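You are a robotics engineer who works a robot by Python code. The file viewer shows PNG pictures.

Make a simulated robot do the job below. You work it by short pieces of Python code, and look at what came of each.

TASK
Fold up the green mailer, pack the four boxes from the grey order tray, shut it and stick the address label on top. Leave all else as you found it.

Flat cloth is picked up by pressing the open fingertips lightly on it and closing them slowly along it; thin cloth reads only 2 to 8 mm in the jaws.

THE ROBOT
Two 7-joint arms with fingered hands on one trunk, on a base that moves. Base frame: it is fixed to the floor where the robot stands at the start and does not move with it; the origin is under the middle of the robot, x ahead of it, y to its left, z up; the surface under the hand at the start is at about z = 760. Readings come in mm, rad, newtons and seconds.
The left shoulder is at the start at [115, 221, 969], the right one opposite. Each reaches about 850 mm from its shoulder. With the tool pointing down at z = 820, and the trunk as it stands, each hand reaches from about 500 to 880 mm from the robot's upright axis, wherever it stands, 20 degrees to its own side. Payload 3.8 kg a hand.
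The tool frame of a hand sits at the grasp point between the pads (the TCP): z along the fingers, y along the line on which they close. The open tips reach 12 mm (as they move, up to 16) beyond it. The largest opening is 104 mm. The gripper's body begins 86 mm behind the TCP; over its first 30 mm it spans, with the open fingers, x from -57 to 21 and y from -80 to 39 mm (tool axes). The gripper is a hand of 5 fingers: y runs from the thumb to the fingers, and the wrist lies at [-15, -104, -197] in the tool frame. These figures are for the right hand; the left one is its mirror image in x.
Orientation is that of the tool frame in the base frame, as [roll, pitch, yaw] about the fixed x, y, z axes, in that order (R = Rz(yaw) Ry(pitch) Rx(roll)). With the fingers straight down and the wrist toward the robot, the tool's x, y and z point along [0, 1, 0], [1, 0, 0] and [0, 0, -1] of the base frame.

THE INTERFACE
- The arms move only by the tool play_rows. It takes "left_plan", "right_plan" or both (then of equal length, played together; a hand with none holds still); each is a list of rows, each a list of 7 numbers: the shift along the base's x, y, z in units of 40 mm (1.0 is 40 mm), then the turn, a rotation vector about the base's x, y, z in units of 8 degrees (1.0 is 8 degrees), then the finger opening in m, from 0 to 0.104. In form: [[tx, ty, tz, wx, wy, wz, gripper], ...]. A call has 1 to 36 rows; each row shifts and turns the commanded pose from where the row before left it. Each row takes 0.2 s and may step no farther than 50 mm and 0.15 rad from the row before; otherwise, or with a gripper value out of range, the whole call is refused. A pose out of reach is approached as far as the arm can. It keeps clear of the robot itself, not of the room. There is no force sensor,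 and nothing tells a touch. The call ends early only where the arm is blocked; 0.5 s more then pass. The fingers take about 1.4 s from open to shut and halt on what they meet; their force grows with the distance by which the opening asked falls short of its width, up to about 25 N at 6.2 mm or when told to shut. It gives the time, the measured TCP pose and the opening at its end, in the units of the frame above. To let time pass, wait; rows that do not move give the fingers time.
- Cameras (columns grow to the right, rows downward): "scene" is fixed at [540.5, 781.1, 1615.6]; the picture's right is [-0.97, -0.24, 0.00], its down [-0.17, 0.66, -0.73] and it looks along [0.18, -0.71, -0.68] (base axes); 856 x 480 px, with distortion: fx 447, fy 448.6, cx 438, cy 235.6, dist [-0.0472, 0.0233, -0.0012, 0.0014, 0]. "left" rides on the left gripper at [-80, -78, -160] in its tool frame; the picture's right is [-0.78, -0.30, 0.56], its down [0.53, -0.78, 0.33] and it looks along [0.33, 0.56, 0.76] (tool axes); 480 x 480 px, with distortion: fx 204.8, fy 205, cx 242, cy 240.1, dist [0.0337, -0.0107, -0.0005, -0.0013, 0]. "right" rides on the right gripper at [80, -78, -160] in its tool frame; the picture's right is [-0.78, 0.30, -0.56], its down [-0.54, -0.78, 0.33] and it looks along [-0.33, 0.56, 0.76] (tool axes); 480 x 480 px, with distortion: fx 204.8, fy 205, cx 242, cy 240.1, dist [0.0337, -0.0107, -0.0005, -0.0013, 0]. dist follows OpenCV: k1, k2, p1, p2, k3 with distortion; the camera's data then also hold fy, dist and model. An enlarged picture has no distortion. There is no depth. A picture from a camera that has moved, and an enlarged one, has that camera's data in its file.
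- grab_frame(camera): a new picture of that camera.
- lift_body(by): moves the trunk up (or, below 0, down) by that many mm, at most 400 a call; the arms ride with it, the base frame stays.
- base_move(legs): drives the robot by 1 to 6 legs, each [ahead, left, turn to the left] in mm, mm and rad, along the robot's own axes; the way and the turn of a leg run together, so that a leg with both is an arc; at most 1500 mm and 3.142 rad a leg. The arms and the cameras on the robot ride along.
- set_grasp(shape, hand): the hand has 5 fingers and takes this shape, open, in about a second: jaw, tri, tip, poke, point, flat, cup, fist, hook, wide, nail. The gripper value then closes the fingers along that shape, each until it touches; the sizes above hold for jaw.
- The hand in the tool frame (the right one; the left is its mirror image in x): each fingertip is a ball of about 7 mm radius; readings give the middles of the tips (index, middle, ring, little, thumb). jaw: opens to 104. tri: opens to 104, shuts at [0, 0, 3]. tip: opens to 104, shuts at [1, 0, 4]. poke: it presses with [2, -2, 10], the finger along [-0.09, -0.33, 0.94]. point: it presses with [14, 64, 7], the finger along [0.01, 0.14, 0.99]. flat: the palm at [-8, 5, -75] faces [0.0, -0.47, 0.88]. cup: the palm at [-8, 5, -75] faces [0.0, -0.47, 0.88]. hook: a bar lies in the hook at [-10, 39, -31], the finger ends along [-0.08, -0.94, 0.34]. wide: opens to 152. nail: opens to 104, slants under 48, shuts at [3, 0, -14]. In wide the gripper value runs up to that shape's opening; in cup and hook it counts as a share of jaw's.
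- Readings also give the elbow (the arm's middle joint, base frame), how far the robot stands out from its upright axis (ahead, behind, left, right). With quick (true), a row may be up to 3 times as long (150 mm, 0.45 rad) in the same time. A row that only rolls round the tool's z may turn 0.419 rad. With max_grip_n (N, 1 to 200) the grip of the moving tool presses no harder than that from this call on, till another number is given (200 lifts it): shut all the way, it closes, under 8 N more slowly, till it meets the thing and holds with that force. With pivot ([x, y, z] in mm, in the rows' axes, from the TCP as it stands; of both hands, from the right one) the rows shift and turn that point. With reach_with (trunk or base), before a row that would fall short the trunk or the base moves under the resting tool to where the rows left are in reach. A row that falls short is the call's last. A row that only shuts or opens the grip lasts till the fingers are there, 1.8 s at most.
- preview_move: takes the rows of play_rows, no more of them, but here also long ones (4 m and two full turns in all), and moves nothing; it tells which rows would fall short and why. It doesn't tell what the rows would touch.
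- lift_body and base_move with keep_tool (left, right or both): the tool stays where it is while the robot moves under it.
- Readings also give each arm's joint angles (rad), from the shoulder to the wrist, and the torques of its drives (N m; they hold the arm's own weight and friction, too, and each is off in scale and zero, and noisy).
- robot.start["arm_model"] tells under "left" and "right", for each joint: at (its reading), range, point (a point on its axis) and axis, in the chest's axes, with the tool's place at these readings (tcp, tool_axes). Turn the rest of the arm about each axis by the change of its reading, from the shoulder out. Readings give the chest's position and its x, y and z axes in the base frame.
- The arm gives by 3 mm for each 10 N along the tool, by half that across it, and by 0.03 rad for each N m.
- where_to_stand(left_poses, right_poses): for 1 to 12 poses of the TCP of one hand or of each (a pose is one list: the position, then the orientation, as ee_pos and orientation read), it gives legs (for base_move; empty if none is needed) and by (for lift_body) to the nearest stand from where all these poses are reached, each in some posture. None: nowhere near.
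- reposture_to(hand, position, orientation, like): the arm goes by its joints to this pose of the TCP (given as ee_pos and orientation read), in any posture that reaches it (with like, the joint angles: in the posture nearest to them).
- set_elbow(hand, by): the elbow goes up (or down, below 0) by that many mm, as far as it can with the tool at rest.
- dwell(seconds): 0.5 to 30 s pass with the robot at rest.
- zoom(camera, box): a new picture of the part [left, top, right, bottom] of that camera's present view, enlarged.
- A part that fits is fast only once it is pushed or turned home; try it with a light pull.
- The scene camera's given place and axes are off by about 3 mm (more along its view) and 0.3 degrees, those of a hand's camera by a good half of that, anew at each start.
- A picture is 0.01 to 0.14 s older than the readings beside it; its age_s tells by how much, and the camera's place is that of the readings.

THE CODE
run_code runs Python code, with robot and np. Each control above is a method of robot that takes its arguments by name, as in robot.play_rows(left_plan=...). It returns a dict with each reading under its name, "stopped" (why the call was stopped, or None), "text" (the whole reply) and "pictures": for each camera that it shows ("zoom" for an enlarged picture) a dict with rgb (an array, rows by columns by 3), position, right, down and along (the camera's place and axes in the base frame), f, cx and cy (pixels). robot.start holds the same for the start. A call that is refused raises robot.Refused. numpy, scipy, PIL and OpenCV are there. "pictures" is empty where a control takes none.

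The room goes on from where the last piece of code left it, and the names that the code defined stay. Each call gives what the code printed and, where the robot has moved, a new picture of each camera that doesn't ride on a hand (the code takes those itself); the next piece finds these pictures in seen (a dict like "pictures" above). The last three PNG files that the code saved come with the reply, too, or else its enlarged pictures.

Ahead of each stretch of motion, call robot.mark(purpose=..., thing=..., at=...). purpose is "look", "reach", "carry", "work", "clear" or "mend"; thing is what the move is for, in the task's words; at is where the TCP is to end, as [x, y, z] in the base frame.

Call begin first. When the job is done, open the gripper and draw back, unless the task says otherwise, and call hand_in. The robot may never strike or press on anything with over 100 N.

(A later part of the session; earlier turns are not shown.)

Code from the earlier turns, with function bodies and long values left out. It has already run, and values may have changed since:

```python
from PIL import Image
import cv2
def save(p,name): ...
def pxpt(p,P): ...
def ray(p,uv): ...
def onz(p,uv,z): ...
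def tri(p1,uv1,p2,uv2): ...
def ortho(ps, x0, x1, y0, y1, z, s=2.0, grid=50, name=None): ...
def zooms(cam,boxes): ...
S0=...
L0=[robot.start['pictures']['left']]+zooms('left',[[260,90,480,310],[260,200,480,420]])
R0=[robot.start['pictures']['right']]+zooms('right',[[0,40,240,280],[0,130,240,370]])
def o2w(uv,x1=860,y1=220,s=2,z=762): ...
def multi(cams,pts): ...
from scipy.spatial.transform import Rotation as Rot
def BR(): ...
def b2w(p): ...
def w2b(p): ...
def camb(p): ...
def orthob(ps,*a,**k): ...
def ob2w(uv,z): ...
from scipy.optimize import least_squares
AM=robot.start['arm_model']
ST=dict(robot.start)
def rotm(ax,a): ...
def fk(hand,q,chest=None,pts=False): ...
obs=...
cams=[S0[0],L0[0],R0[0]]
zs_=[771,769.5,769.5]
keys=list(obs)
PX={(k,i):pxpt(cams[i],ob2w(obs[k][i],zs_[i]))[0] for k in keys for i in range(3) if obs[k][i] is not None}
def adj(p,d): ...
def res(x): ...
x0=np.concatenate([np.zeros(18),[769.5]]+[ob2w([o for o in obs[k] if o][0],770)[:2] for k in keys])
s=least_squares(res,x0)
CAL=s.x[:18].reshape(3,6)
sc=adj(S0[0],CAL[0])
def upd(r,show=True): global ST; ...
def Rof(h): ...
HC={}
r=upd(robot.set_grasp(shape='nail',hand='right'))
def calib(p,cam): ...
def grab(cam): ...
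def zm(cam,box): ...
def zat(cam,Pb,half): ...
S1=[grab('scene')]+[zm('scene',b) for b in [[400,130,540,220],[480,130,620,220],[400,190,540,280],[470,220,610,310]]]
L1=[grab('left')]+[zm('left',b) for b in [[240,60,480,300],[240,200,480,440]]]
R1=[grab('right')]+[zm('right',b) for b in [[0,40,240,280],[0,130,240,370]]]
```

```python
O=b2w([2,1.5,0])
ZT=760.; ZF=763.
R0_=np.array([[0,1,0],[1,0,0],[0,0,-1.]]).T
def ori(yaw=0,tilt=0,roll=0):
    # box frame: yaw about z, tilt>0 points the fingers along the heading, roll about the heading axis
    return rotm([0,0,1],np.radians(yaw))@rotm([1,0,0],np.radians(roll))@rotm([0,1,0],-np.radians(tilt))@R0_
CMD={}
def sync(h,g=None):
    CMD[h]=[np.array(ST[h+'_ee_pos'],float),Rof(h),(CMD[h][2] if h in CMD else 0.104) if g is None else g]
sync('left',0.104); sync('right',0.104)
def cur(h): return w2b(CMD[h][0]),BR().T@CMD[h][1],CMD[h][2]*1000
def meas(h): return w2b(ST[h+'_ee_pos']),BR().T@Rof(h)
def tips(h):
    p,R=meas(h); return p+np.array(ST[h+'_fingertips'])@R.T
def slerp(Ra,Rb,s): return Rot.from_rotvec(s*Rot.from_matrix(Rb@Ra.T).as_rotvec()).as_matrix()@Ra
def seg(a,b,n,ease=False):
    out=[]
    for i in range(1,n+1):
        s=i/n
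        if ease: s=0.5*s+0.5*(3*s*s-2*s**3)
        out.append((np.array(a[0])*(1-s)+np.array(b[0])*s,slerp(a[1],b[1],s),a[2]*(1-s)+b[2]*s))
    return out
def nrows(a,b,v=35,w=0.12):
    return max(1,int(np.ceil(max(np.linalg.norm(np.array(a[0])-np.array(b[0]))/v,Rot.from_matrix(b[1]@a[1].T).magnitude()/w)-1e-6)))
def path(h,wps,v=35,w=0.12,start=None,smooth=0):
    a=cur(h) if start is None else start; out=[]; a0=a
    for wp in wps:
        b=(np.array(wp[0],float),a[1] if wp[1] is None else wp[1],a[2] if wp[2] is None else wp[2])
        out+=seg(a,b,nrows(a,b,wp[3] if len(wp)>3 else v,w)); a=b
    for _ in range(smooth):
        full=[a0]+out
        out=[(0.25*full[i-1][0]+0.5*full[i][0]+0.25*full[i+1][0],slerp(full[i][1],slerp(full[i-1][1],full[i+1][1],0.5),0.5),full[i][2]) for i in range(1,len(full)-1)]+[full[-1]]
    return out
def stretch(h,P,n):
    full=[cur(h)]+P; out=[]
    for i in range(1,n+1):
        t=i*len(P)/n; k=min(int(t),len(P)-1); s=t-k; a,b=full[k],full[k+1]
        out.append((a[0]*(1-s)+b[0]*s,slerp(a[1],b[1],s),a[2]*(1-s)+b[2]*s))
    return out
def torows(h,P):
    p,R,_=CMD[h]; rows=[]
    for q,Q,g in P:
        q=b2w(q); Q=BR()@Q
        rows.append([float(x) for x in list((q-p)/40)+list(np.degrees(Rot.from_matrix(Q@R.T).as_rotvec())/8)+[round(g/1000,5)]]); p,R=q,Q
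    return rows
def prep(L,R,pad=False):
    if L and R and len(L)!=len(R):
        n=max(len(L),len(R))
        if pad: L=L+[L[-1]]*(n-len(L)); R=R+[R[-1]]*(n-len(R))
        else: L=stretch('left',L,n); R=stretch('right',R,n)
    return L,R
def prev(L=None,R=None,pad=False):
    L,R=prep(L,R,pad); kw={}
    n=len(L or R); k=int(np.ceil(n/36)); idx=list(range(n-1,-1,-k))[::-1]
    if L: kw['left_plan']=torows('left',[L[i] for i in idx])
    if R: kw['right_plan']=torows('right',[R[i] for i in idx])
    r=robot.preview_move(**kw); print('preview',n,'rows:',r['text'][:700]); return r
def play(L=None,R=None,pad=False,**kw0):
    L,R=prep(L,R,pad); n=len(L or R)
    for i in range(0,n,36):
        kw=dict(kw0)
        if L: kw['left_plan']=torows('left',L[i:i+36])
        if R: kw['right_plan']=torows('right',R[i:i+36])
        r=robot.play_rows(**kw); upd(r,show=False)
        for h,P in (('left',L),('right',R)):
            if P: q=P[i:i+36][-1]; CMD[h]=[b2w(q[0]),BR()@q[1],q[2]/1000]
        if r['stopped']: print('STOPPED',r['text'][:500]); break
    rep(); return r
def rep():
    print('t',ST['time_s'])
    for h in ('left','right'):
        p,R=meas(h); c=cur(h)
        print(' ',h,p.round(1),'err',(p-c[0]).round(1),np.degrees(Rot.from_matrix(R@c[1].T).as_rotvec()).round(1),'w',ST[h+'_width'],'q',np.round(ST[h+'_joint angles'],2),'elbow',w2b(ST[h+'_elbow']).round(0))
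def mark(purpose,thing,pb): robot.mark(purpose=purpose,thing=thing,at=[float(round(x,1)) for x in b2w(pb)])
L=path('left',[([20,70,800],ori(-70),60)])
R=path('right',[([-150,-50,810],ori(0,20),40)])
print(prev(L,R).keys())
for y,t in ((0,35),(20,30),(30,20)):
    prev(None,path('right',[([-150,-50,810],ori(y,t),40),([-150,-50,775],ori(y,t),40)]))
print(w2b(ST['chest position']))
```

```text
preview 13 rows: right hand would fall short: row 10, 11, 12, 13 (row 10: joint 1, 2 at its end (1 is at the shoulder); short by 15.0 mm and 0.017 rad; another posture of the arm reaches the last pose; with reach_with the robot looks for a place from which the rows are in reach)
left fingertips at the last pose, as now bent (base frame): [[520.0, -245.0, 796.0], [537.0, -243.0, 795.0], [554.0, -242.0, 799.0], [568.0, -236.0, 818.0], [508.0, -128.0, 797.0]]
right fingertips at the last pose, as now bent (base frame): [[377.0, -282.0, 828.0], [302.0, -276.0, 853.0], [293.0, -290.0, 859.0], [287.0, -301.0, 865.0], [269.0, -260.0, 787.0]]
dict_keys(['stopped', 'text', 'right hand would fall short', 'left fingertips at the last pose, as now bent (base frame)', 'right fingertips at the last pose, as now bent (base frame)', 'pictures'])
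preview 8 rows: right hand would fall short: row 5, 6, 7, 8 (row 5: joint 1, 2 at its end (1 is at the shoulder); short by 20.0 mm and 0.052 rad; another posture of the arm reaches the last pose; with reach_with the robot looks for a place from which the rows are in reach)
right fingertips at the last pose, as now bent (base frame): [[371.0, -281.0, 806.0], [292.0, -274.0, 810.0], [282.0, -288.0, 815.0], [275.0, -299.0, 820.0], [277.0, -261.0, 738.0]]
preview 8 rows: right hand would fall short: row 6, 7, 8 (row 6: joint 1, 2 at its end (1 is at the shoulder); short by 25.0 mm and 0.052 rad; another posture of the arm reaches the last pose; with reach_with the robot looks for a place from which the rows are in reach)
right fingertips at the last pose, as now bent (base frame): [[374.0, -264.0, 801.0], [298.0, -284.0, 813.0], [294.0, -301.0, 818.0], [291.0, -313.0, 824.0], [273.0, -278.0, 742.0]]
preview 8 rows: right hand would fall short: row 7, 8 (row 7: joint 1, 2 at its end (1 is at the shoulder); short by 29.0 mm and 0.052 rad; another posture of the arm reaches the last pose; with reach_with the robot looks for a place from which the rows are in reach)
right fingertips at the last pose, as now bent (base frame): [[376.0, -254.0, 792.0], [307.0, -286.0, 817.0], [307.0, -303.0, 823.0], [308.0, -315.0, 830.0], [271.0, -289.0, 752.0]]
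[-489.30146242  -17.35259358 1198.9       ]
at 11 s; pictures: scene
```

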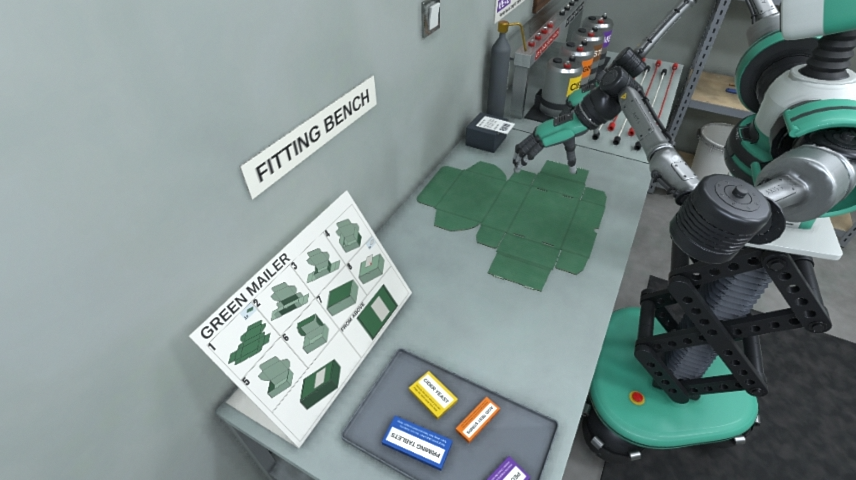

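```python
def chest(): return (np.array(ST['chest position']),np.array(ST['chest axes']).T)
TOFF={}
for h in ('left','right'):
    p,R=fk(h,ST[h+'_joint angles']); TOFF[h]=(R.T@(np.array(ST[h+'_ee_pos'])-p))
print(TOFF)
def ik(h,pb,Rb,q0,ch=None,wq=0.02):
    pw=b2w(pb); Rw=BR()@Rb; rg=np.array(AM[h]['range']); q0=np.clip(np.array(q0,float),rg[:,0]+1e-3,rg[:,1]-1e-3)
    def f(q):
        p,R=fk(h,q,ch); return np.concatenate([(p-pw)/100,Rot.from_matrix(R@Rw.T).as_rotvec()*2,wq*(q-q0)])
    s=least_squares(f,q0,bounds=(rg[:,0],rg[:,1]),max_nfev=60)
    return s.x,np.linalg.norm(s.fun[:3])*100,np.linalg.norm(s.fun[3:6])/2
def family(h,pb,Rb,n=14,ch=None):
    rs=np.random.RandomState(0); rg=np.array(AM[h]['range']); out=[]
    for i in range(n):
        q,e,er=ik(h,pb,Rb,rg[:,0]+(rg[:,1]-rg[:,0])*(0.15+0.7*rs.rand(7)),ch,0.003)
        if e<3 and er<0.03:
            P=fk(h,q,ch,True)[2]; out.append((round(float(np.min(np.minimum(q-rg[:,0],rg[:,1]-q))),2),q.round(2).tolist(),w2b(P[3]).round(0).tolist()))
    return sorted(out,reverse=True)
print(AM['right']['range'])
for o in family('right',[-150,-50,820],ori(0,20),24): print(o)
print()
for o in family('right',[-100,-280,800],ori(90,30),14): print(o)
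print()
for o in family('right',[150,-130,790],ori(0,-10),14): print(o)
```

```text
{'left': array([-18.58045885,   5.45135375,  -4.75738909]), 'right': array([-16.05618351,   8.20121659,   5.45450926])}
[[-1.15192, 2.96706], [-0.40143, 2.56563], [-2.56563, 2.56563], [0.03491, 2.51327], [-2.86234, 2.86234], [-2.00713, 2.00713], [-3.00197, 3.00197]]
(0.17, [0.53, 0.78, -1.43, 2.34, -0.46, -1.55, 1.51], [-346.0, -393.0, 981.0])
(0.17, [0.15, 0.68, -1.09, 2.34, -0.6, -1.42, 1.28], [-420.0, -376.0, 946.0])
(0.17, [0.07, 0.65, -1.01, 2.34, -0.63, -1.38, 1.22], [-439.0, -369.0, 939.0])
(0.17, [-0.04, 0.58, -0.92, 2.34, -0.66, -1.32, 1.14], [-466.0, -355.0, 931.0])
(0.17, [-0.07, 0.57, -0.9, 2.34, -0.67, -1.3, 1.12], [-472.0, -352.0, 929.0])
(0.17, [-0.09, 0.55, -0.87, 2.34, -0.68, -1.29, 1.1], [-479.0, -348.0, 928.0])
(0.17, [-0.12, 0.53, -0.85, 2.34, -0.69, -1.27, 1.07], [-487.0, -343.0, 926.0])
(0.17, [-0.33, 0.33, -0.68, 2.34, 2.39, 1.1, -2.27], [-547.0, -294.0, 921.0])
(0.17, [-0.34, 0.32, -0.67, 2.34, 2.39, 1.09, -2.28], [-550.0, -291.0, 921.0])
(0.17, [-0.4, 0.24, -0.63, 2.34, -0.77, -1.03, 0.79], [-568.0, -272.0, 923.0])
(0.17, [-0.6, -0.08, -0.5, 2.34, -0.77, -0.79, 0.47], [-622.0, -183.0, 949.0])
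(0.14, [-0.7, -0.26, -0.45, 2.34, -0.72, -0.67, 0.27], [-638.0, -134.0, 973.0])
(0.0, [1.84, 0.14, -2.57, 2.34, -2.82, 1.65, -0.48], [-161.0, -224.0, 1213.0])
(0.0, [1.8, 0.2, -2.54, 2.34, -2.86, 1.67, -0.54], [-162.0, -242.0, 1201.0])
(0.0, [1.8, 0.2, -2.54, 2.34, -2.86, 1.67, -0.54], [-162.0, -242.0, 1201.0])
(0.0, [1.8, 0.2, -2.54, 2.34, -2.86, 1.67, -0.54], [-162.0, -242.0, 1201.0])
(0.0, [-0.77, -0.4, -0.43, 2.34, -0.65, -0.57, 0.08], [-642.0, -96.0, 995.0])
(0.0, [-0.77, -0.4, -0.43, 2.34, -0.65, -0.57, 0.08], [-642.0, -96.0, 995.0])

(0.77, [0.9, 1.26, -1.41, 1.34, -0.37, 1.23, 1.04], [-354.0, -478.0, 1109.0])
(0.74, [0.67, 1.23, -1.09, 1.34, -0.49, 1.26, 1.11], [-365.0, -476.0, 1092.0])
(0.69, [0.41, 1.16, -0.72, 1.34, -0.66, 1.32, 1.2], [-380.0, -470.0, 1066.0])
(0.68, [0.4, 1.15, -0.7, 1.34, -0.67, 1.33, 1.2], [-381.0, -469.0, 1064.0])
(0.37, [0.15, 0.75, 0.0, 1.34, 1.92, -1.63, -1.72], [-404.0, -411.0, 977.0])
(0.2, [0.18, 0.56, 0.21, 1.34, 1.68, -1.8, -1.68], [-398.0, -371.0, 946.0])
(0.02, [0.25, 0.36, 0.42, 1.34, 1.42, -1.99, -1.68], [-381.0, -325.0, 926.0])
(0.0, [0.26, 0.34, 0.44, 1.34, 1.4, -2.01, -1.69], [-379.0, -321.0, 925.0])

(0.71, [0.96, 0.31, -0.78, 1.02, 0.52, -1.17, 0.51], [-221.0, -274.0, 1018.0])
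(0.68, [0.93, 0.28, -0.68, 1.02, 0.45, -1.19, 0.46], [-225.0, -265.0, 1010.0])
(0.63, [1.32, 0.46, -1.53, 1.02, -2.12, 0.94, -2.37], [-191.0, -306.0, 1093.0])
(0.53, [0.84, 0.13, -0.38, 1.02, 0.21, -1.24, 0.31], [-236.0, -231.0, 991.0])
(0.51, [0.83, 0.11, -0.35, 1.02, 0.18, -1.24, 0.29], [-238.0, -226.0, 989.0])
(0.49, [1.12, 0.42, -1.14, 1.02, -2.37, 1.07, -2.49], [-206.0, -297.0, 1053.0])
(0.39, [1.05, 0.38, -0.98, 1.02, -2.47, 1.12, -2.55], [-213.0, -289.0, 1037.0])
(0.34, [0.8, -0.06, -0.05, 1.02, -0.07, -1.25, 0.12], [-245.0, -184.0, 983.0])
(0.16, [0.82, -0.24, 0.26, 1.02, -0.33, -1.22, -0.04], [-248.0, -141.0, 991.0])
(0.0, [1.79, -0.4, 2.57, 1.02, 1.11, 0.44, 2.68], [-182.0, -102.0, 1194.0])
(0.0, [1.78, -0.4, 2.57, 1.01, -2.04, -0.44, -0.46], [-182.0, -102.0, 1194.0])
(0.0, [0.89, -0.4, 0.57, 1.02, -0.57, -1.15, -0.19], [-245.0, -105.0, 1011.0])
(0.0, [0.85, -0.34, 0.45, 1.02, 2.66, 1.18, 3.0], [-247.0, -118.0, 1002.0])
at 11 s; pictures: none, as the robot has not moved
```

```python
def repost(h,pb,Rb,like=None):
    kw=dict(hand=h,position=[float(x) for x in b2w(pb)],orientation=[float(x) for x in Rot.from_matrix(BR()@Rb).as_euler('xyz')])
    if like is not None: kw['like']=[float(x) for x in like]
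    r=robot.reposture_to(**kw); upd(r,show=False); CMD[h]=[b2w(pb),BR()@Rb,CMD[h][2]]
    if r['stopped']: print('STOPPED',r['text'][:400])
    rep(); return r
mark('reach','front wall of the green mailer',[-150,-50,810])
repost('right',[-125,-90,875],ori(0,12),[0.65,0.95,-1.45,2.3,-0.4,-1.55,1.55])
L=path('left',[([20,70,800],ori(-70),60)])
R=path('right',[([-150,-50,810],ori(0,20),40)])
r=prev(L,R)
if 'fall short' not in r['text']:
    play(L,R)
    print(ST['right_fingertips'],ST['left_fingertips'])
    save(grab('left'),'l.png'); save(grab('right'),'r.png'); save(zat('scene',[-150,-50,810],40),'s.png')
```

```text
t 15.4
  left [  -9.4  191.6 1055.1] err [-0.1  0.3  0.2] [-0.  -0.1  0.1] w 103.8 q [ 1.73  1.03 -1.46  2.14  1.04 -1.51  1.31] elbow [-316.  475. 1204.]
  right [-124.   -89.4  875.1] err [1.  0.6 0.1] [-0.   0.2  0.2] w 97.8 q [ 0.67  0.87 -1.28  2.48 -0.08 -1.63  1.4 ] elbow [-328. -409. 1020.]
preview 13 rows: every row is in reach
left fingertips at the last pose, as now bent (base frame): [[520.0, -245.0, 796.0], [537.0, -243.0, 795.0], [554.0, -242.0, 799.0], [568.0, -236.0, 818.0], [508.0, -128.0, 797.0]]
right fingertips at the last pose, as now bent (base frame): [[384.0, -283.0, 828.0], [309.0, -277.0, 853.0], [301.0, -292.0, 859.0], [295.0, -303.0, 866.0], [276.0, -261.0, 788.0]]
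t 19.4
  left [ 16.9  70.5 799.6] err [-3.1  0.5 -0.4] [-0.  -0.1  0. ] w 60.3 q [ 1.29  0.67 -1.6   1.48  1.69 -0.69 -0.65] elbow [-258.  402. 1098.]
  right [-150.4  -49.3  811.2] err [-0.4  0.7  1.2] [0.1 0.1 0. ] w 40.7 q [ 0.54  0.71 -1.49  2.3  -0.52 -1.6   1.52] elbow [-344. -377.  971.]
[[0.9, 26.3, -13.9], [-9.3, -4.3, -46.4], [-24.8, -7.3, -55.1], [-36.1, -8.2, -60.9], [1.2, -28.5, -14.6]] [[-5.8, 37.3, 3.4], [11.6, 37.4, 3.6], [26.6, 37.8, 0.0], [43.2, 39.4, -12.7], [0.0, -39.3, 2.7]]
at 19 s; pictures: scene, l.png, r.png, s.png
```

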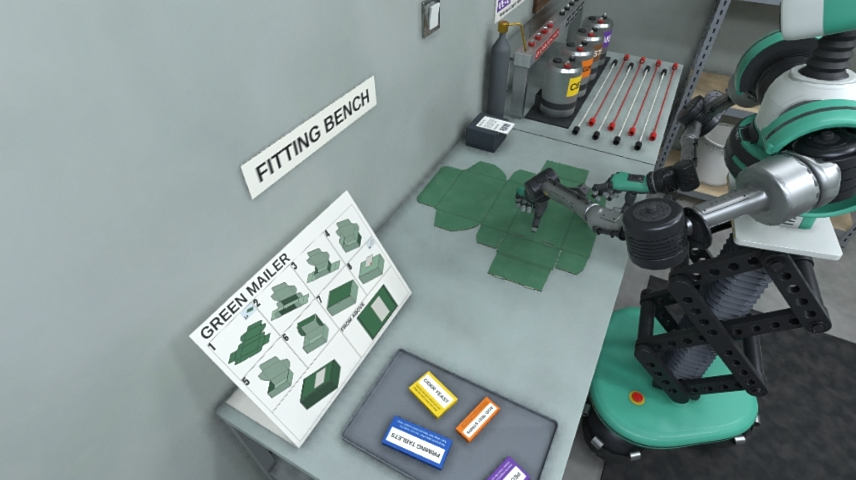

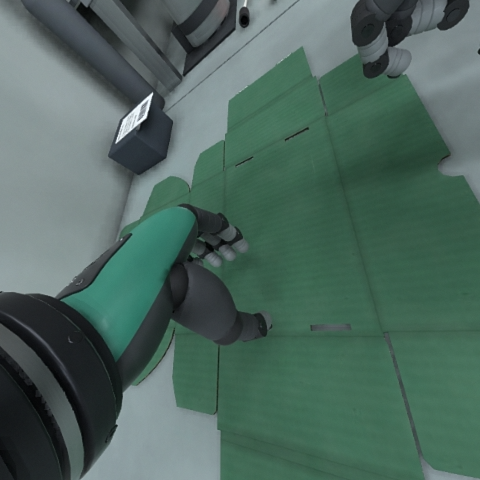

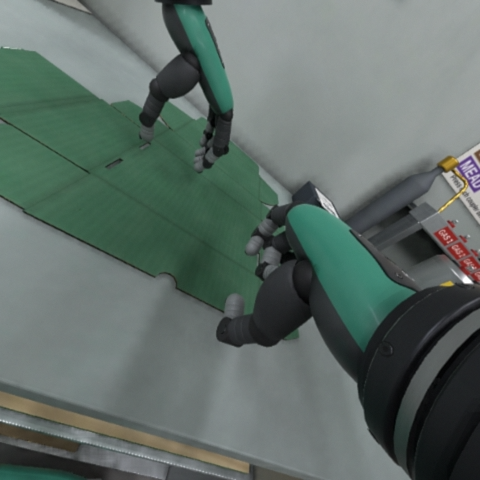

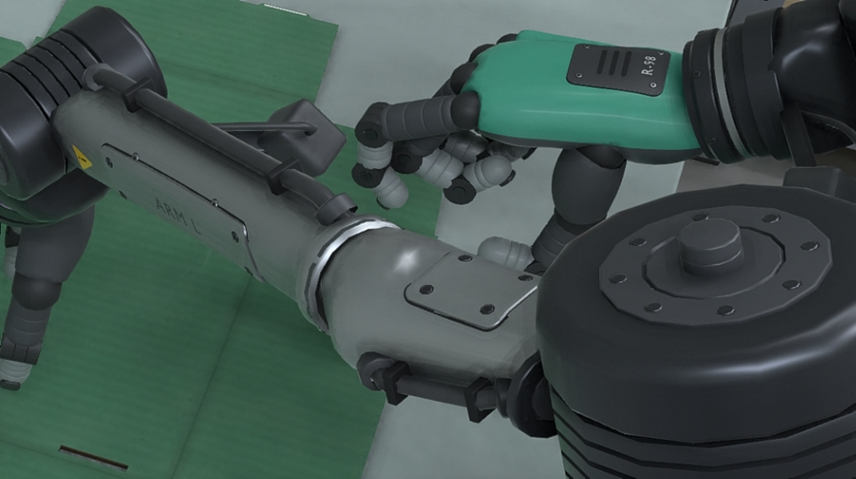

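```python
def planeview(p,org,ex,ey,rx,ry,s=8,grid=10,name=None,marks=()):
    # picture of the plane through org (box frame); ex to the right, ey downward
    W=int((rx[1]-rx[0])*s); Hh=int((ry[1]-ry[0])*s)
    uu,vv=np.meshgrid(np.arange(W),np.arange(Hh))
    P=np.array(org)+(rx[0]+uu.reshape(-1,1)/s)*np.array(ex)+(ry[0]+vv.reshape(-1,1)/s)*np.array(ey)
    uv=pxpt(camb(p),P).astype(np.float32).reshape(Hh,W,2)
    out=cv2.remap(np.asarray(p['rgb']),uv[...,0],uv[...,1],cv2.INTER_CUBIC); ov=out.copy()
    for x in range(int(np.ceil(rx[0]/grid))*grid,int(rx[1])+1,grid):
        u=int((x-rx[0])*s); cv2.line(ov,(u,0),(u,Hh),(255,255,0),1); cv2.putText(out,str(x),(u+2,12),0,0.45,(255,0,0),1); cv2.putText(ov,str(x),(u+2,12),0,0.45,(255,0,0),1)
    for y in range(int(np.ceil(ry[0]/grid))*grid,int(ry[1])+1,grid):
        v=int((y-ry[0])*s); cv2.line(ov,(0,v),(W,v),(255,255,0),1); cv2.putText(out,str(y),(2,v-2),0,0.45,(255,0,0),1); cv2.putText(ov,str(y),(2,v-2),0,0.45,(255,0,0),1)
    out=cv2.addWeighted(out,0.75,ov,0.25,0)
    for m in marks: cv2.circle(out,(int((m[0]-rx[0])*s),int((m[1]-ry[0])*s)),3,(255,0,0),-1)
    if name: Image.fromarray(out).save(name)
    return out
p,R=meas('right'); T=tips('right'); print(T.round(1))
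a=zm('right',[200,270,290,360]); save(a,'a.png')
b=zm('left',[340,0,480,110]); save(b,'b.png')
c=zm('scene',[575,165,645,215]); save(c,'c.png')
print(pxpt(camb(a),T[4]),pxpt(camb(b),T),pxpt(camb(c),T))
```

```text
[[-130.4  -48.5  833.2]
 [-170.2  -58.7  853.4]
 [-176.   -74.2  860.5]
 [-178.8  -85.5  865.7]
 [-182.2  -48.2  815.3]]
[[185.92681467 183.59179053]] [[ 209.99653971  220.1135085 ]
 [ 506.14843115 -120.76608698]
 [ 525.71854311 -257.28972876]
 [ 526.74841755 -349.19295724]
 [ 557.51424546  125.43905242]] [[317.74779718 326.1393355 ]
 [482.65778303 288.471945  ]
 [519.19954309 244.07995494]
 [540.65630714 210.81284985]
 [483.01544601 423.03233707]]
at 19 s; pictures: a.png, b.png, c.png
```

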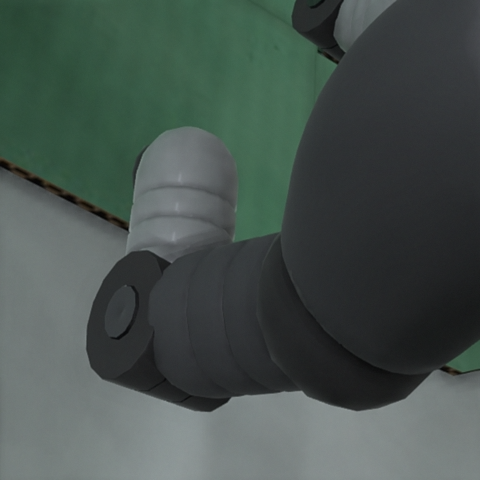

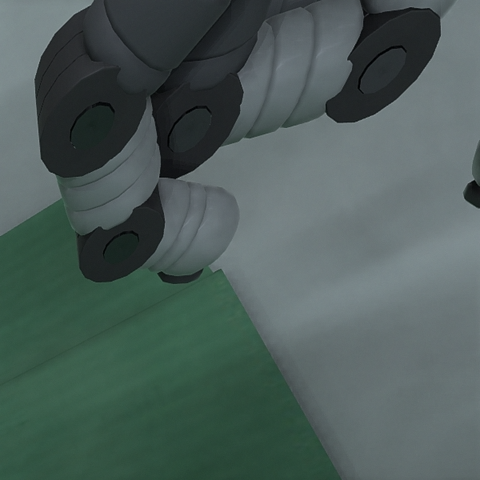

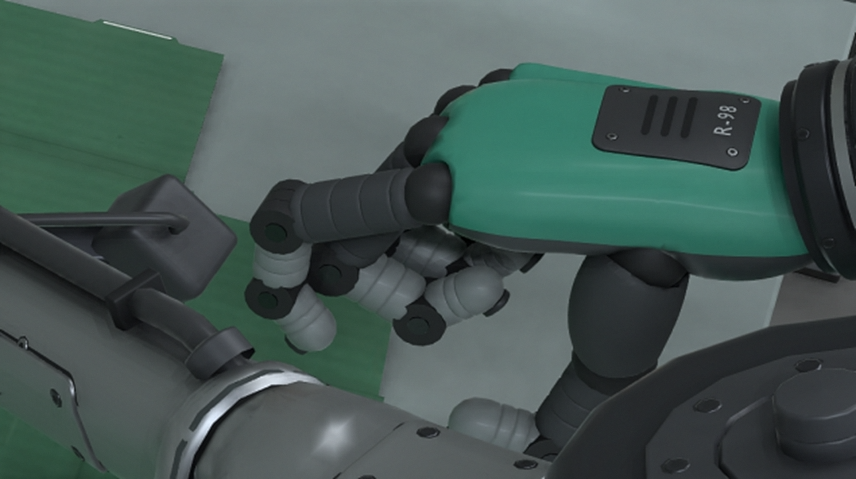

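```python
p,R=meas('right')
org=p+R[:,0]*1.0
a=zm('right',[190,170,370,350]); b=zm('left',[340,0,480,140]); c=zm('scene',[575,165,645,215])
mk=[(26.3,-13.9),(-28.5,-14.6)]
A=planeview(a,org,R[:,1],R[:,2],(-80,70),(-110,20),6,marks=mk,name='a.png')
B=planeview(b,org,R[:,1],R[:,2],(-80,70),(-110,20),6,marks=mk,name='b.png')
Cc=planeview(c,org,R[:,1],R[:,2],(-110,70),(-150,20),6,marks=mk,name='c.png')
```

```text
at 19 s; pictures: a.png, b.png, c.png
```

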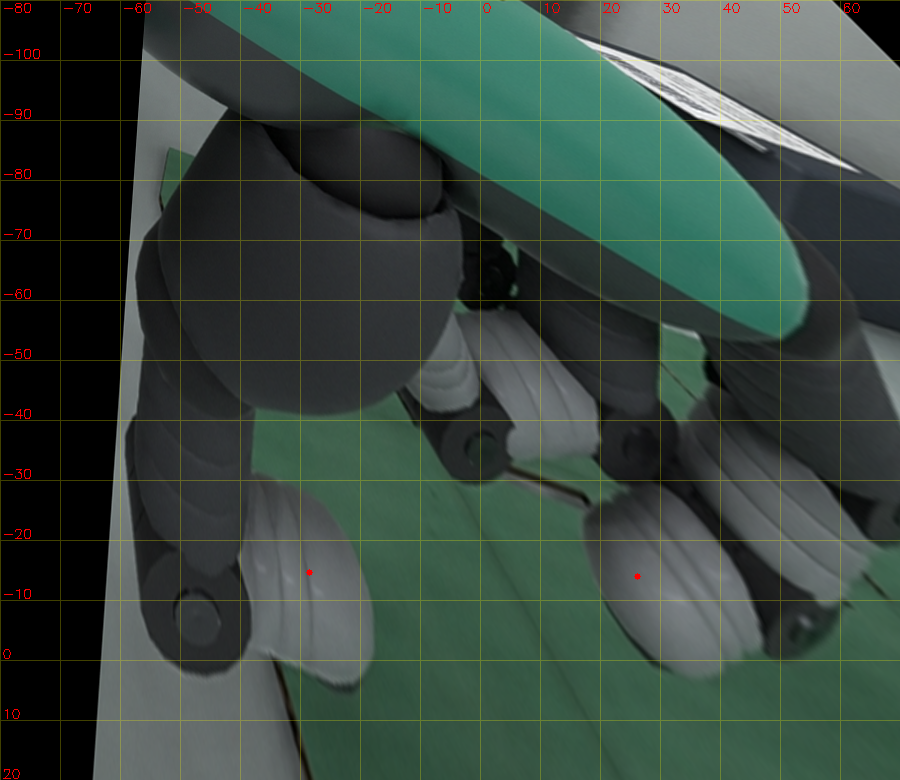

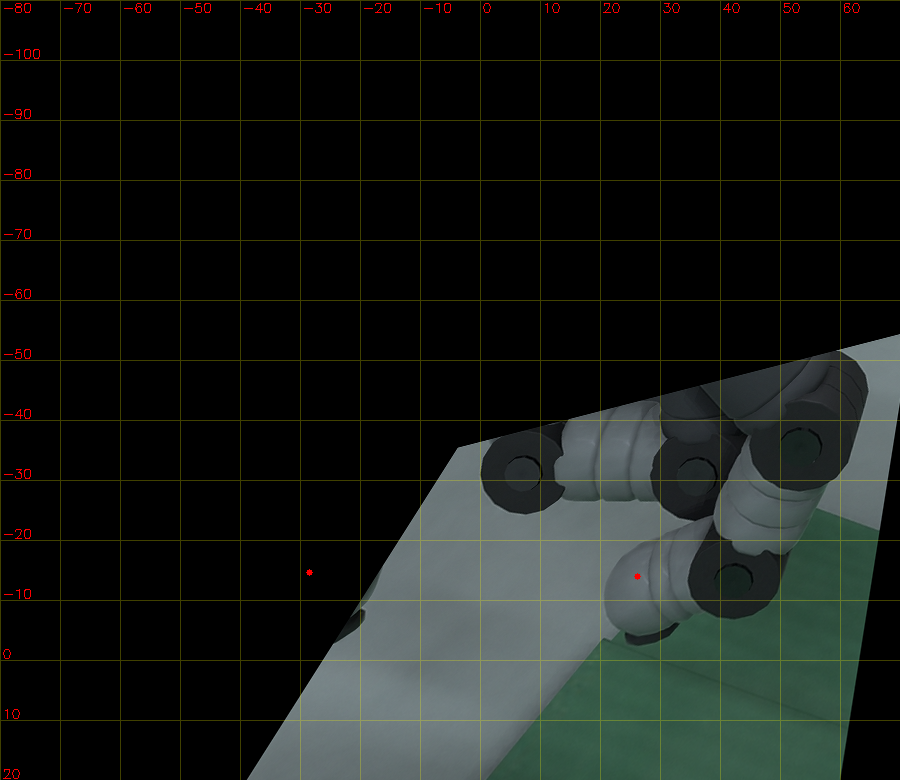

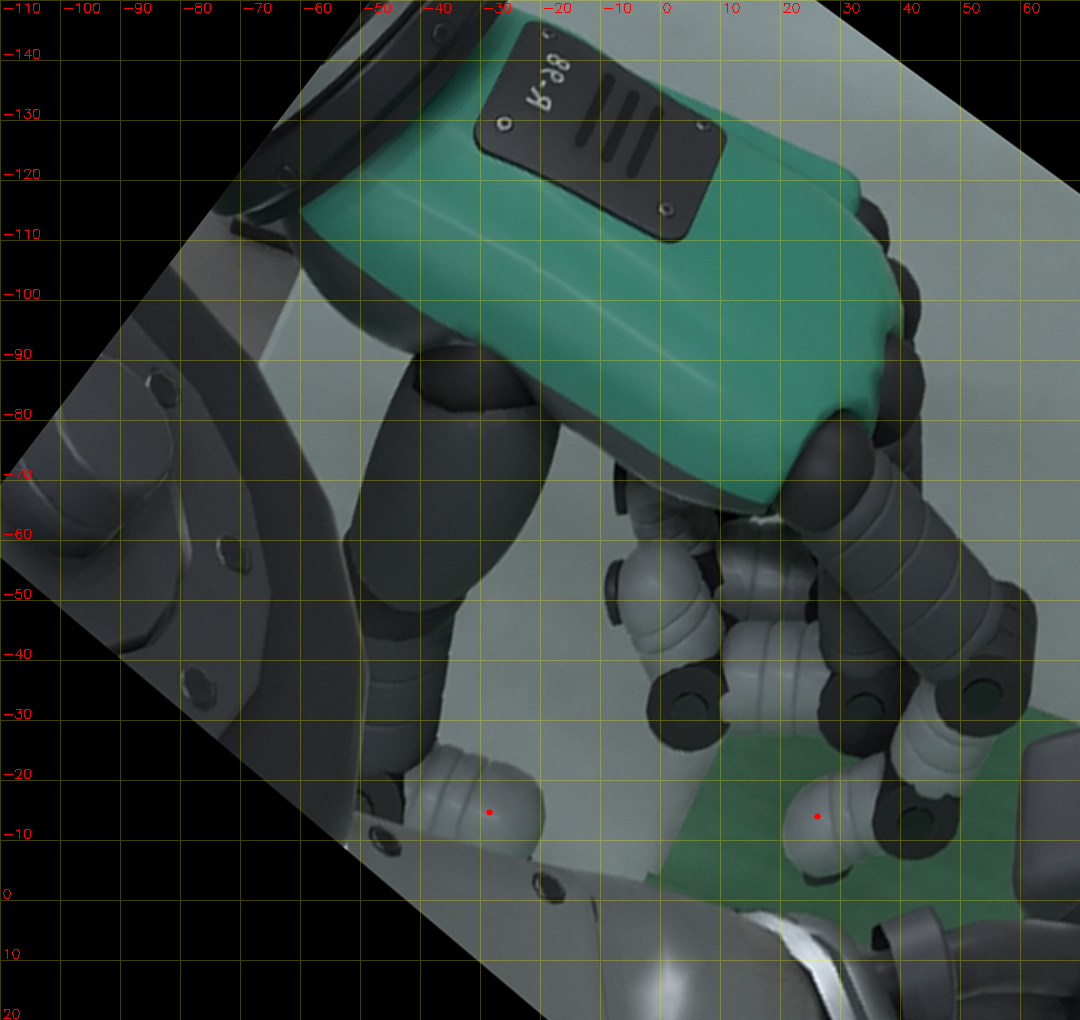

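```python
L2=[grab('left')]+[zm('left',b) for b in [[200,20,400,220],[280,100,480,300],[260,260,480,480],[170,240,370,440]]]
R2=[grab('right')]+[zm('right',b) for b in [[0,60,200,260],[100,170,300,370]]]
orthob(L2,-180,120,-220,220,763,3.2,grid=20,name='ol.png');orthob(R2,-180,120,-220,220,763,3.2,grid=20,name='or.png');orthob(S1,-180,120,-220,220,763,3.2,grid=20,name='os.png');
print(ST['left_joint torques'],ST['right_joint torques'])
```

```text
[15.64, 1.44, 7.97, 1.3, 0.4, 0.51, -0.02] [8.37, 0.22, 3.7, 6.54, -0.69, 0.07, -0.01]
at 19 s; pictures: ol.png, or.png, os.png
```

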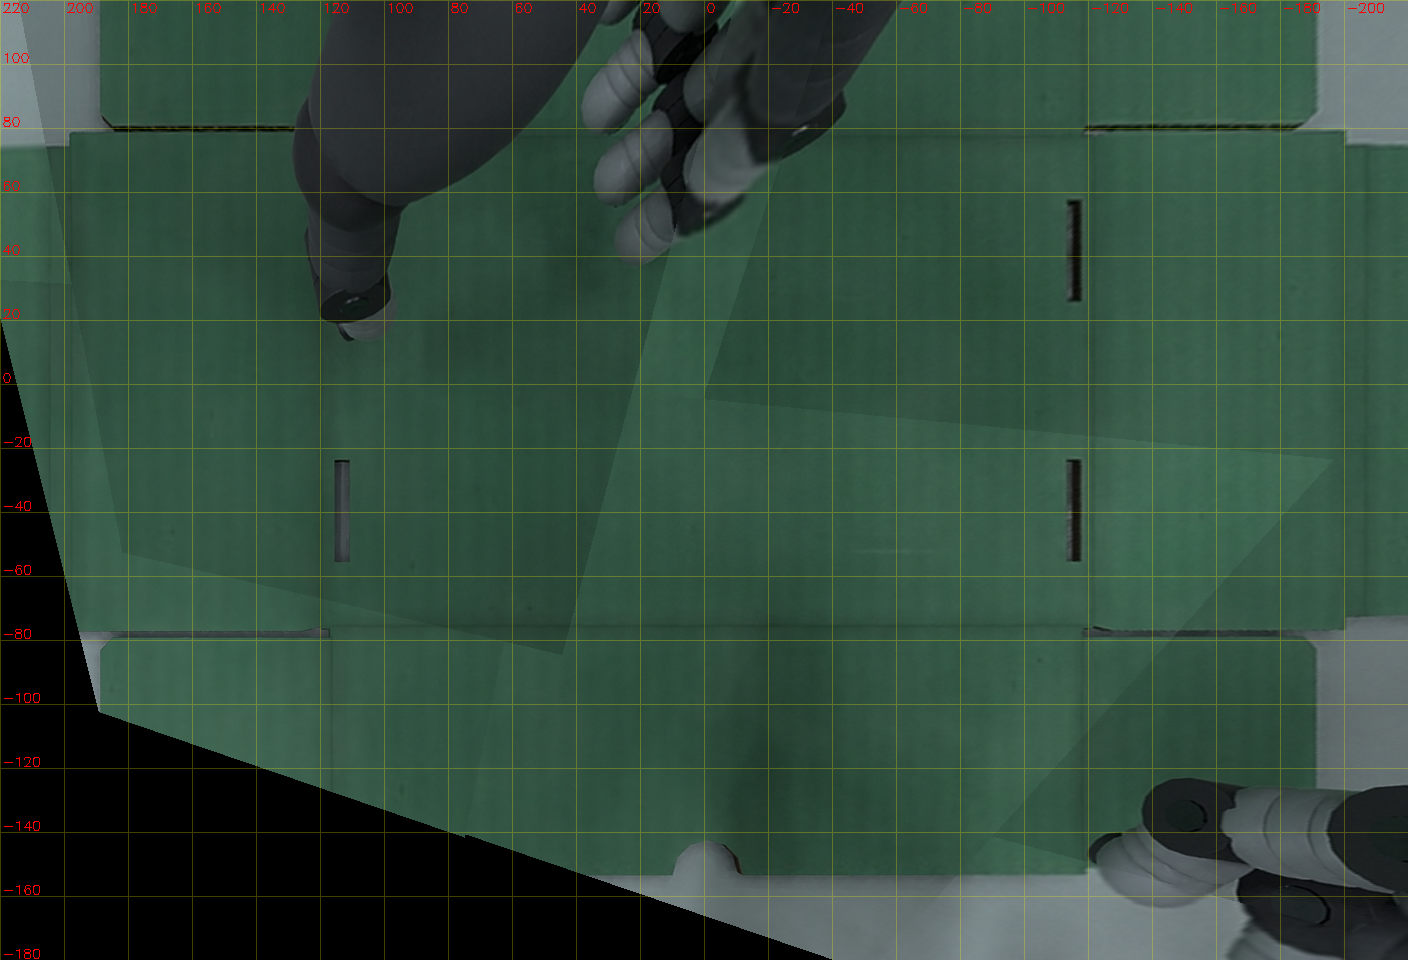

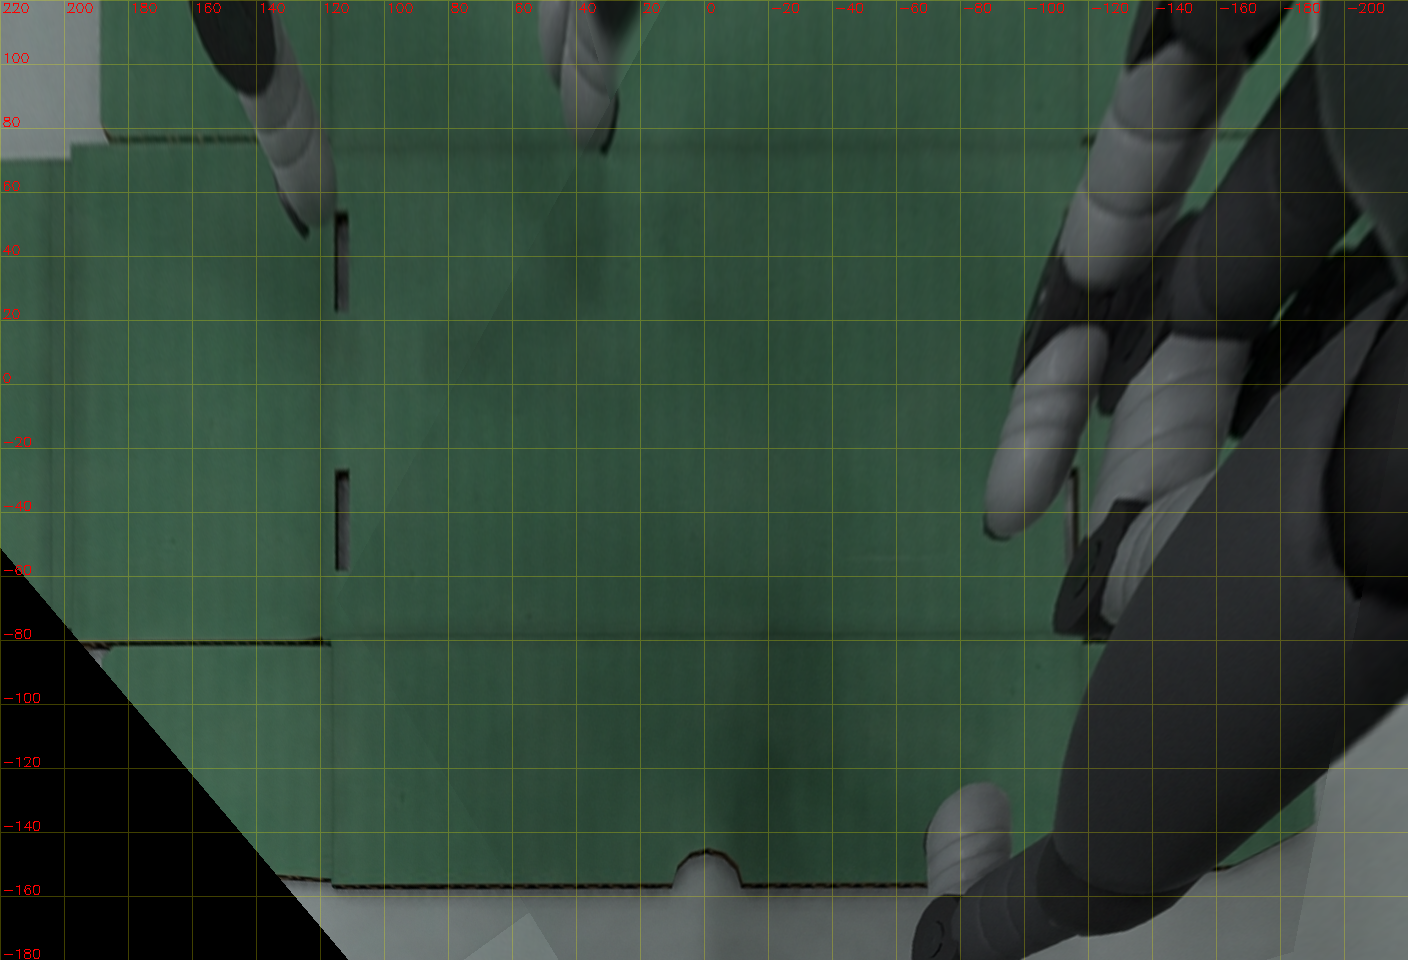

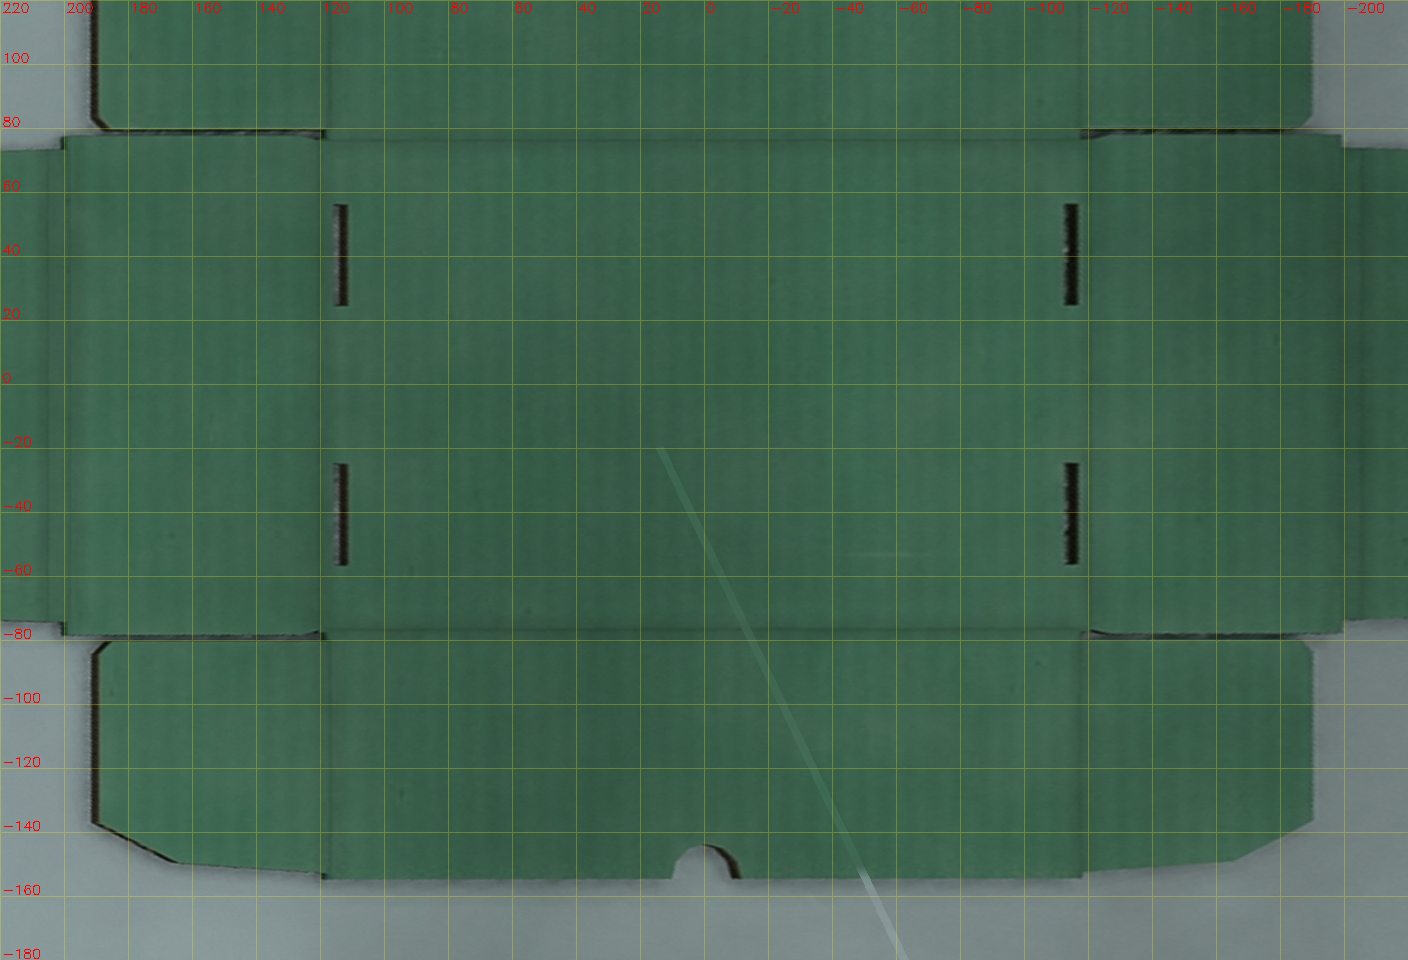

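```python
def at(pt,R,tp): return np.array(pt,float)-R@np.array(tp,float)
def info(h):
    p,R=meas(h); print('   ',h,'z',p[2].round(1),'err',(p-cur(h)[0]).round(1),'tq',ST[h+'_joint torques'],'tips',ST[h+'_fingertips'][0],ST[h+'_fingertips'][1],ST[h+'_fingertips'][4])
NT=[1,-29,-4.5]
mark('reach','front wall of the green mailer',at([-166,-50,762],ori(0,10),NT))
Rr=ori(0,10)
L=path('left',[([20,70,777],None,60,12)])
R=path('right',[(at([-167,-50,766],Rr,NT),Rr,46,16)])
r=prev(L,R)
play(L,R); info('left'); info('right')
play(path('left',[([20,70,773.5],None,60)]),path('right',[(at([-167,-50,762.5],Rr,NT),Rr,46)])); info('left'); info('right')
play(path('left',[([20,70,771],None,60)]),path('right',[(at([-167,-50,760],Rr,NT),Rr,46)])); info('left'); info('right')
save(zm('right',[180,250,300,370]),'a.png'); save(grab('left'),'l.png'); save(zat('right',[20,70,775],45),'b.png')
```

```text
preview 3 rows: every row is in reach
left fingertips at the last pose, as now bent (base frame): [[516.0, -224.0, 772.0], [533.0, -221.0, 772.0], [549.0, -220.0, 776.0], [565.0, -218.0, 789.0], [511.0, -149.0, 773.0]]
right fingertips at the last pose, as now bent (base frame): [[366.0, -279.0, 785.0], [329.0, -282.0, 812.0], [321.0, -297.0, 820.0], [317.0, -307.0, 825.0], [313.0, -269.0, 777.0]]
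t 20.5
  left [ 16.3  70.9 774.9] err [-3.7  0.9 -2.1] [-0.  -0.1  0. ] w 60.3 q [ 1.24  0.64 -1.6   1.42  1.69 -0.66 -0.7 ] elbow [-258.  391. 1084.]
  right [-138.7  -51.2  765.1] err [-1.1 -0.2 -1.5] [-0.  -0.1 -0.1] w 45.2 q [ 0.56  0.7  -1.43  2.17 -0.28 -1.5   1.52] elbow [-341. -371.  977.]
    left z 774.9 err [-3.7  0.9 -2.1] tq [15.54, 0.86, 7.77, 2.49, 0.37, 0.57, 0.01] tips [-5.8, 37.3, 3.4] [11.6, 37.4, 3.6] [0.0, -39.3, 2.7]
    right z 765.1 err [-1.1 -0.2 -1.5] tq [8.45, 0.44, 3.86, 6.33, -0.69, 0.03, 0.01] tips [0.8, 29.8, -13.5] [-9.3, -4.3, -46.4] [1.1, -30.5, -15.0]
t 21.2
  left [ 16.4  71.  775.4] err [-3.6  1.   1.9] [-0.1 -0.1  0.1] w 60.3 q [ 1.24  0.64 -1.6   1.42  1.69 -0.66 -0.7 ] elbow [-258.  393. 1081.]
  right [-137.9  -51.8  761.5] err [-0.3 -0.8 -1.6] [-0.  -0.1 -0.1] w 45.2 q [ 0.56  0.7  -1.44  2.16 -0.29 -1.49  1.52] elbow [-339. -370.  975.]
    left z 775.4 err [-3.6  1.   1.9] tq [13.57, 1.34, 6.09, 2.03, 0.19, 0.29, 0.04] tips [-5.8, 37.3, 3.4] [11.6, 37.4, 3.6] [0.0, -39.3, 2.7]
    right z 761.5 err [-0.3 -0.8 -1.6] tq [8.73, 0.19, 3.85, 6.01, -0.66, -0.01, 0.0] tips [0.8, 29.8, -13.5] [-9.3, -4.3, -46.4] [1.1, -30.5, -15.0]
t 21.9
  left [ 16.8  70.8 775.3] err [-3.2  0.8  4.3] [-0.2 -0.1 -0. ] w 60.3 q [ 1.23  0.64 -1.59  1.41  1.7  -0.66 -0.71] elbow [-258.  392. 1083.]
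  right [-138.4  -50.1  759.4] err [-0.7  0.9 -1.2] [-0.  -0.1 -0.1] w 45.2 q [ 0.56  0.7  -1.44  2.15 -0.29 -1.48  1.52] elbow [-337. -370.  973.]
    left z 775.3 err [-3.2  0.8  4.3] tq [11.87, 1.6, 4.28, 1.37, -0.3, 0.24, -0.06] tips [-6.6, 36.0, 4.1] [11.7, 35.7, 4.1] [0.6, -39.0, 3.0]
    right z 759.4 err [-0.7  0.9 -1.2] tq [8.87, 0.26, 3.74, 5.92, -0.65, 0.01, 0.02] tips [0.8, 29.8, -13.5] [-9.3, -4.3, -46.4] [1.1, -30.5, -15.0]
at 22 s; pictures: scene, a.png, l.png, b.png
```

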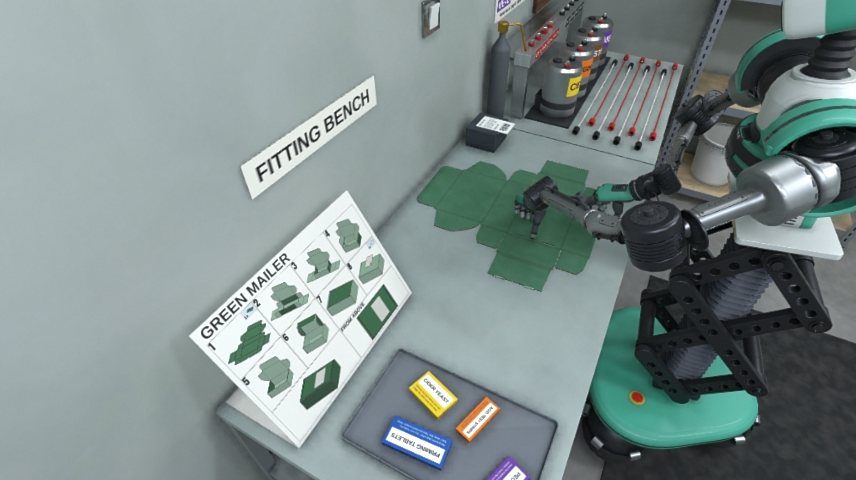

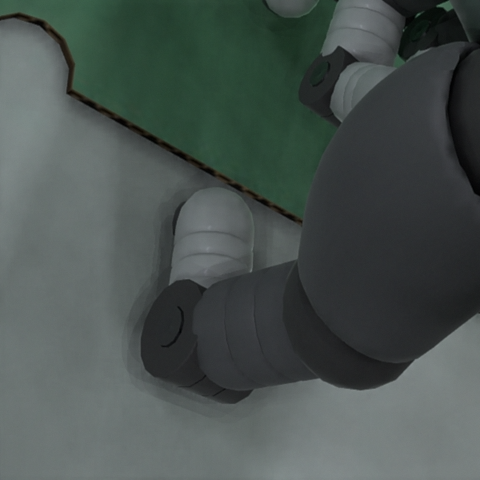

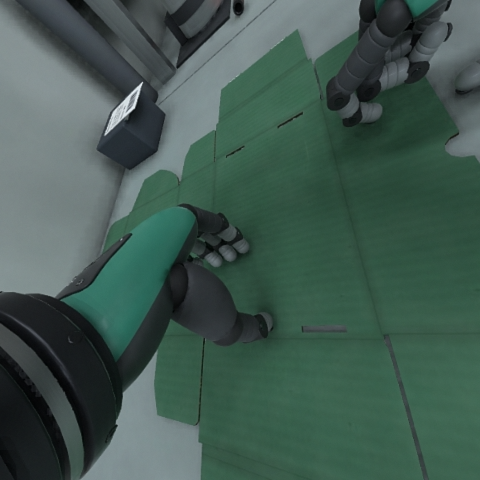

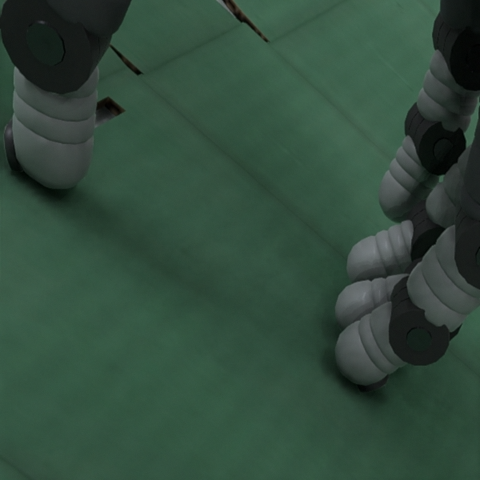

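```python
def jac(h,pt=None):
    q=np.array(ST[h+'_joint angles']); p0,R0=fk(h,q); J=np.zeros((3,7))
    off=np.zeros(3) if pt is None else np.array(pt,float)
    for i in range(7):
        d=q.copy(); d[i]+=1e-4; p,R=fk(h,d); J[:,i]=((p+R@off)-(p0+R0@off))/1e-4/1000
    return J
def tq(h): return np.array(ST[h+'_joint torques'])
def force(h,t0,pt=None):
    # force on the hand (box frame)
    J=jac(h,pt); W=np.array([1,1,1,1,2,2,2.])
    return BR().T@np.linalg.lstsq((J.T)*W[:,None],-(tq(h)-t0)*W,rcond=None)[0]
t0R=np.array([8.7,0.28,3.8,6.05,-0.67,0.01,0.01]); t0L=np.array([15.55,1.1,7.8,2.3,0.38,0.55,0.0])
print(force('left',t0L).round(1))
for z_ in (758.5,757):
    play(None,path('right',[(at([-166,-50,z_],Rr,NT),Rr,46)])); info('right'); F=force('right',t0R,NT); print(F.round(1),tips('right')[4].round(1))
    if F[2]>2: break
save(zm('right',[180,250,300,370]),'a.png'); save(zm('left',[420,40,480,120]),'b.png')
```

```text
[-1.3  0.7  9.1]
t 22.6
  left [ 16.8  70.9 775.3] err [-3.2  0.9  4.3] [-0.3 -0.2 -0. ] w 59.9 q [ 1.23  0.64 -1.59  1.41  1.7  -0.66 -0.71] elbow [-259.  393. 1084.]
  right [-136.1  -51.3  759.4] err [ 0.6 -0.3  0.3] [-0.  -0.2 -0.1] w 45.2 q [ 0.56  0.69 -1.43  2.15 -0.29 -1.48  1.52] elbow [-337. -370.  974.]
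    right z 759.4 err [ 0.6 -0.3  0.3] tq [8.73, 0.39, 3.9, 6.21, -0.67, 0.11, 0.03] tips [0.8, 29.8, -13.5] [-9.3, -4.3, -46.4] [1.1, -30.5, -15.0]
[ 0.  -0.1 -0.2] [-168.8  -50.1  768.7]
t 23.5
  left [ 15.8  71.8 774.1] err [-4.2  1.8  3.1] [-0.3 -0.2  0.1] w 59.3 q [ 1.23  0.64 -1.59  1.41  1.7  -0.66 -0.71] elbow [-259.  390. 1085.]
  right [-136.2  -51.   759.2] err [ 0.4 -0.   1.6] [ 0.1 -0.1  0.2] w 45.2 q [ 0.56  0.7  -1.43  2.15 -0.29 -1.48  1.52] elbow [-337. -370.  974.]
    right z 759.2 err [ 0.4 -0.   1.6] tq [7.96, 0.75, 3.6, 5.59, -0.52, 0.16, 0.03] tips [0.8, 29.8, -13.5] [-9.3, -4.3, -46.4] [1.1, -30.5, -15.0]
[-0.2 -0.2  2.1] [-168.9  -50.   768.6]
at 23 s; pictures: scene, a.png, b.png
```

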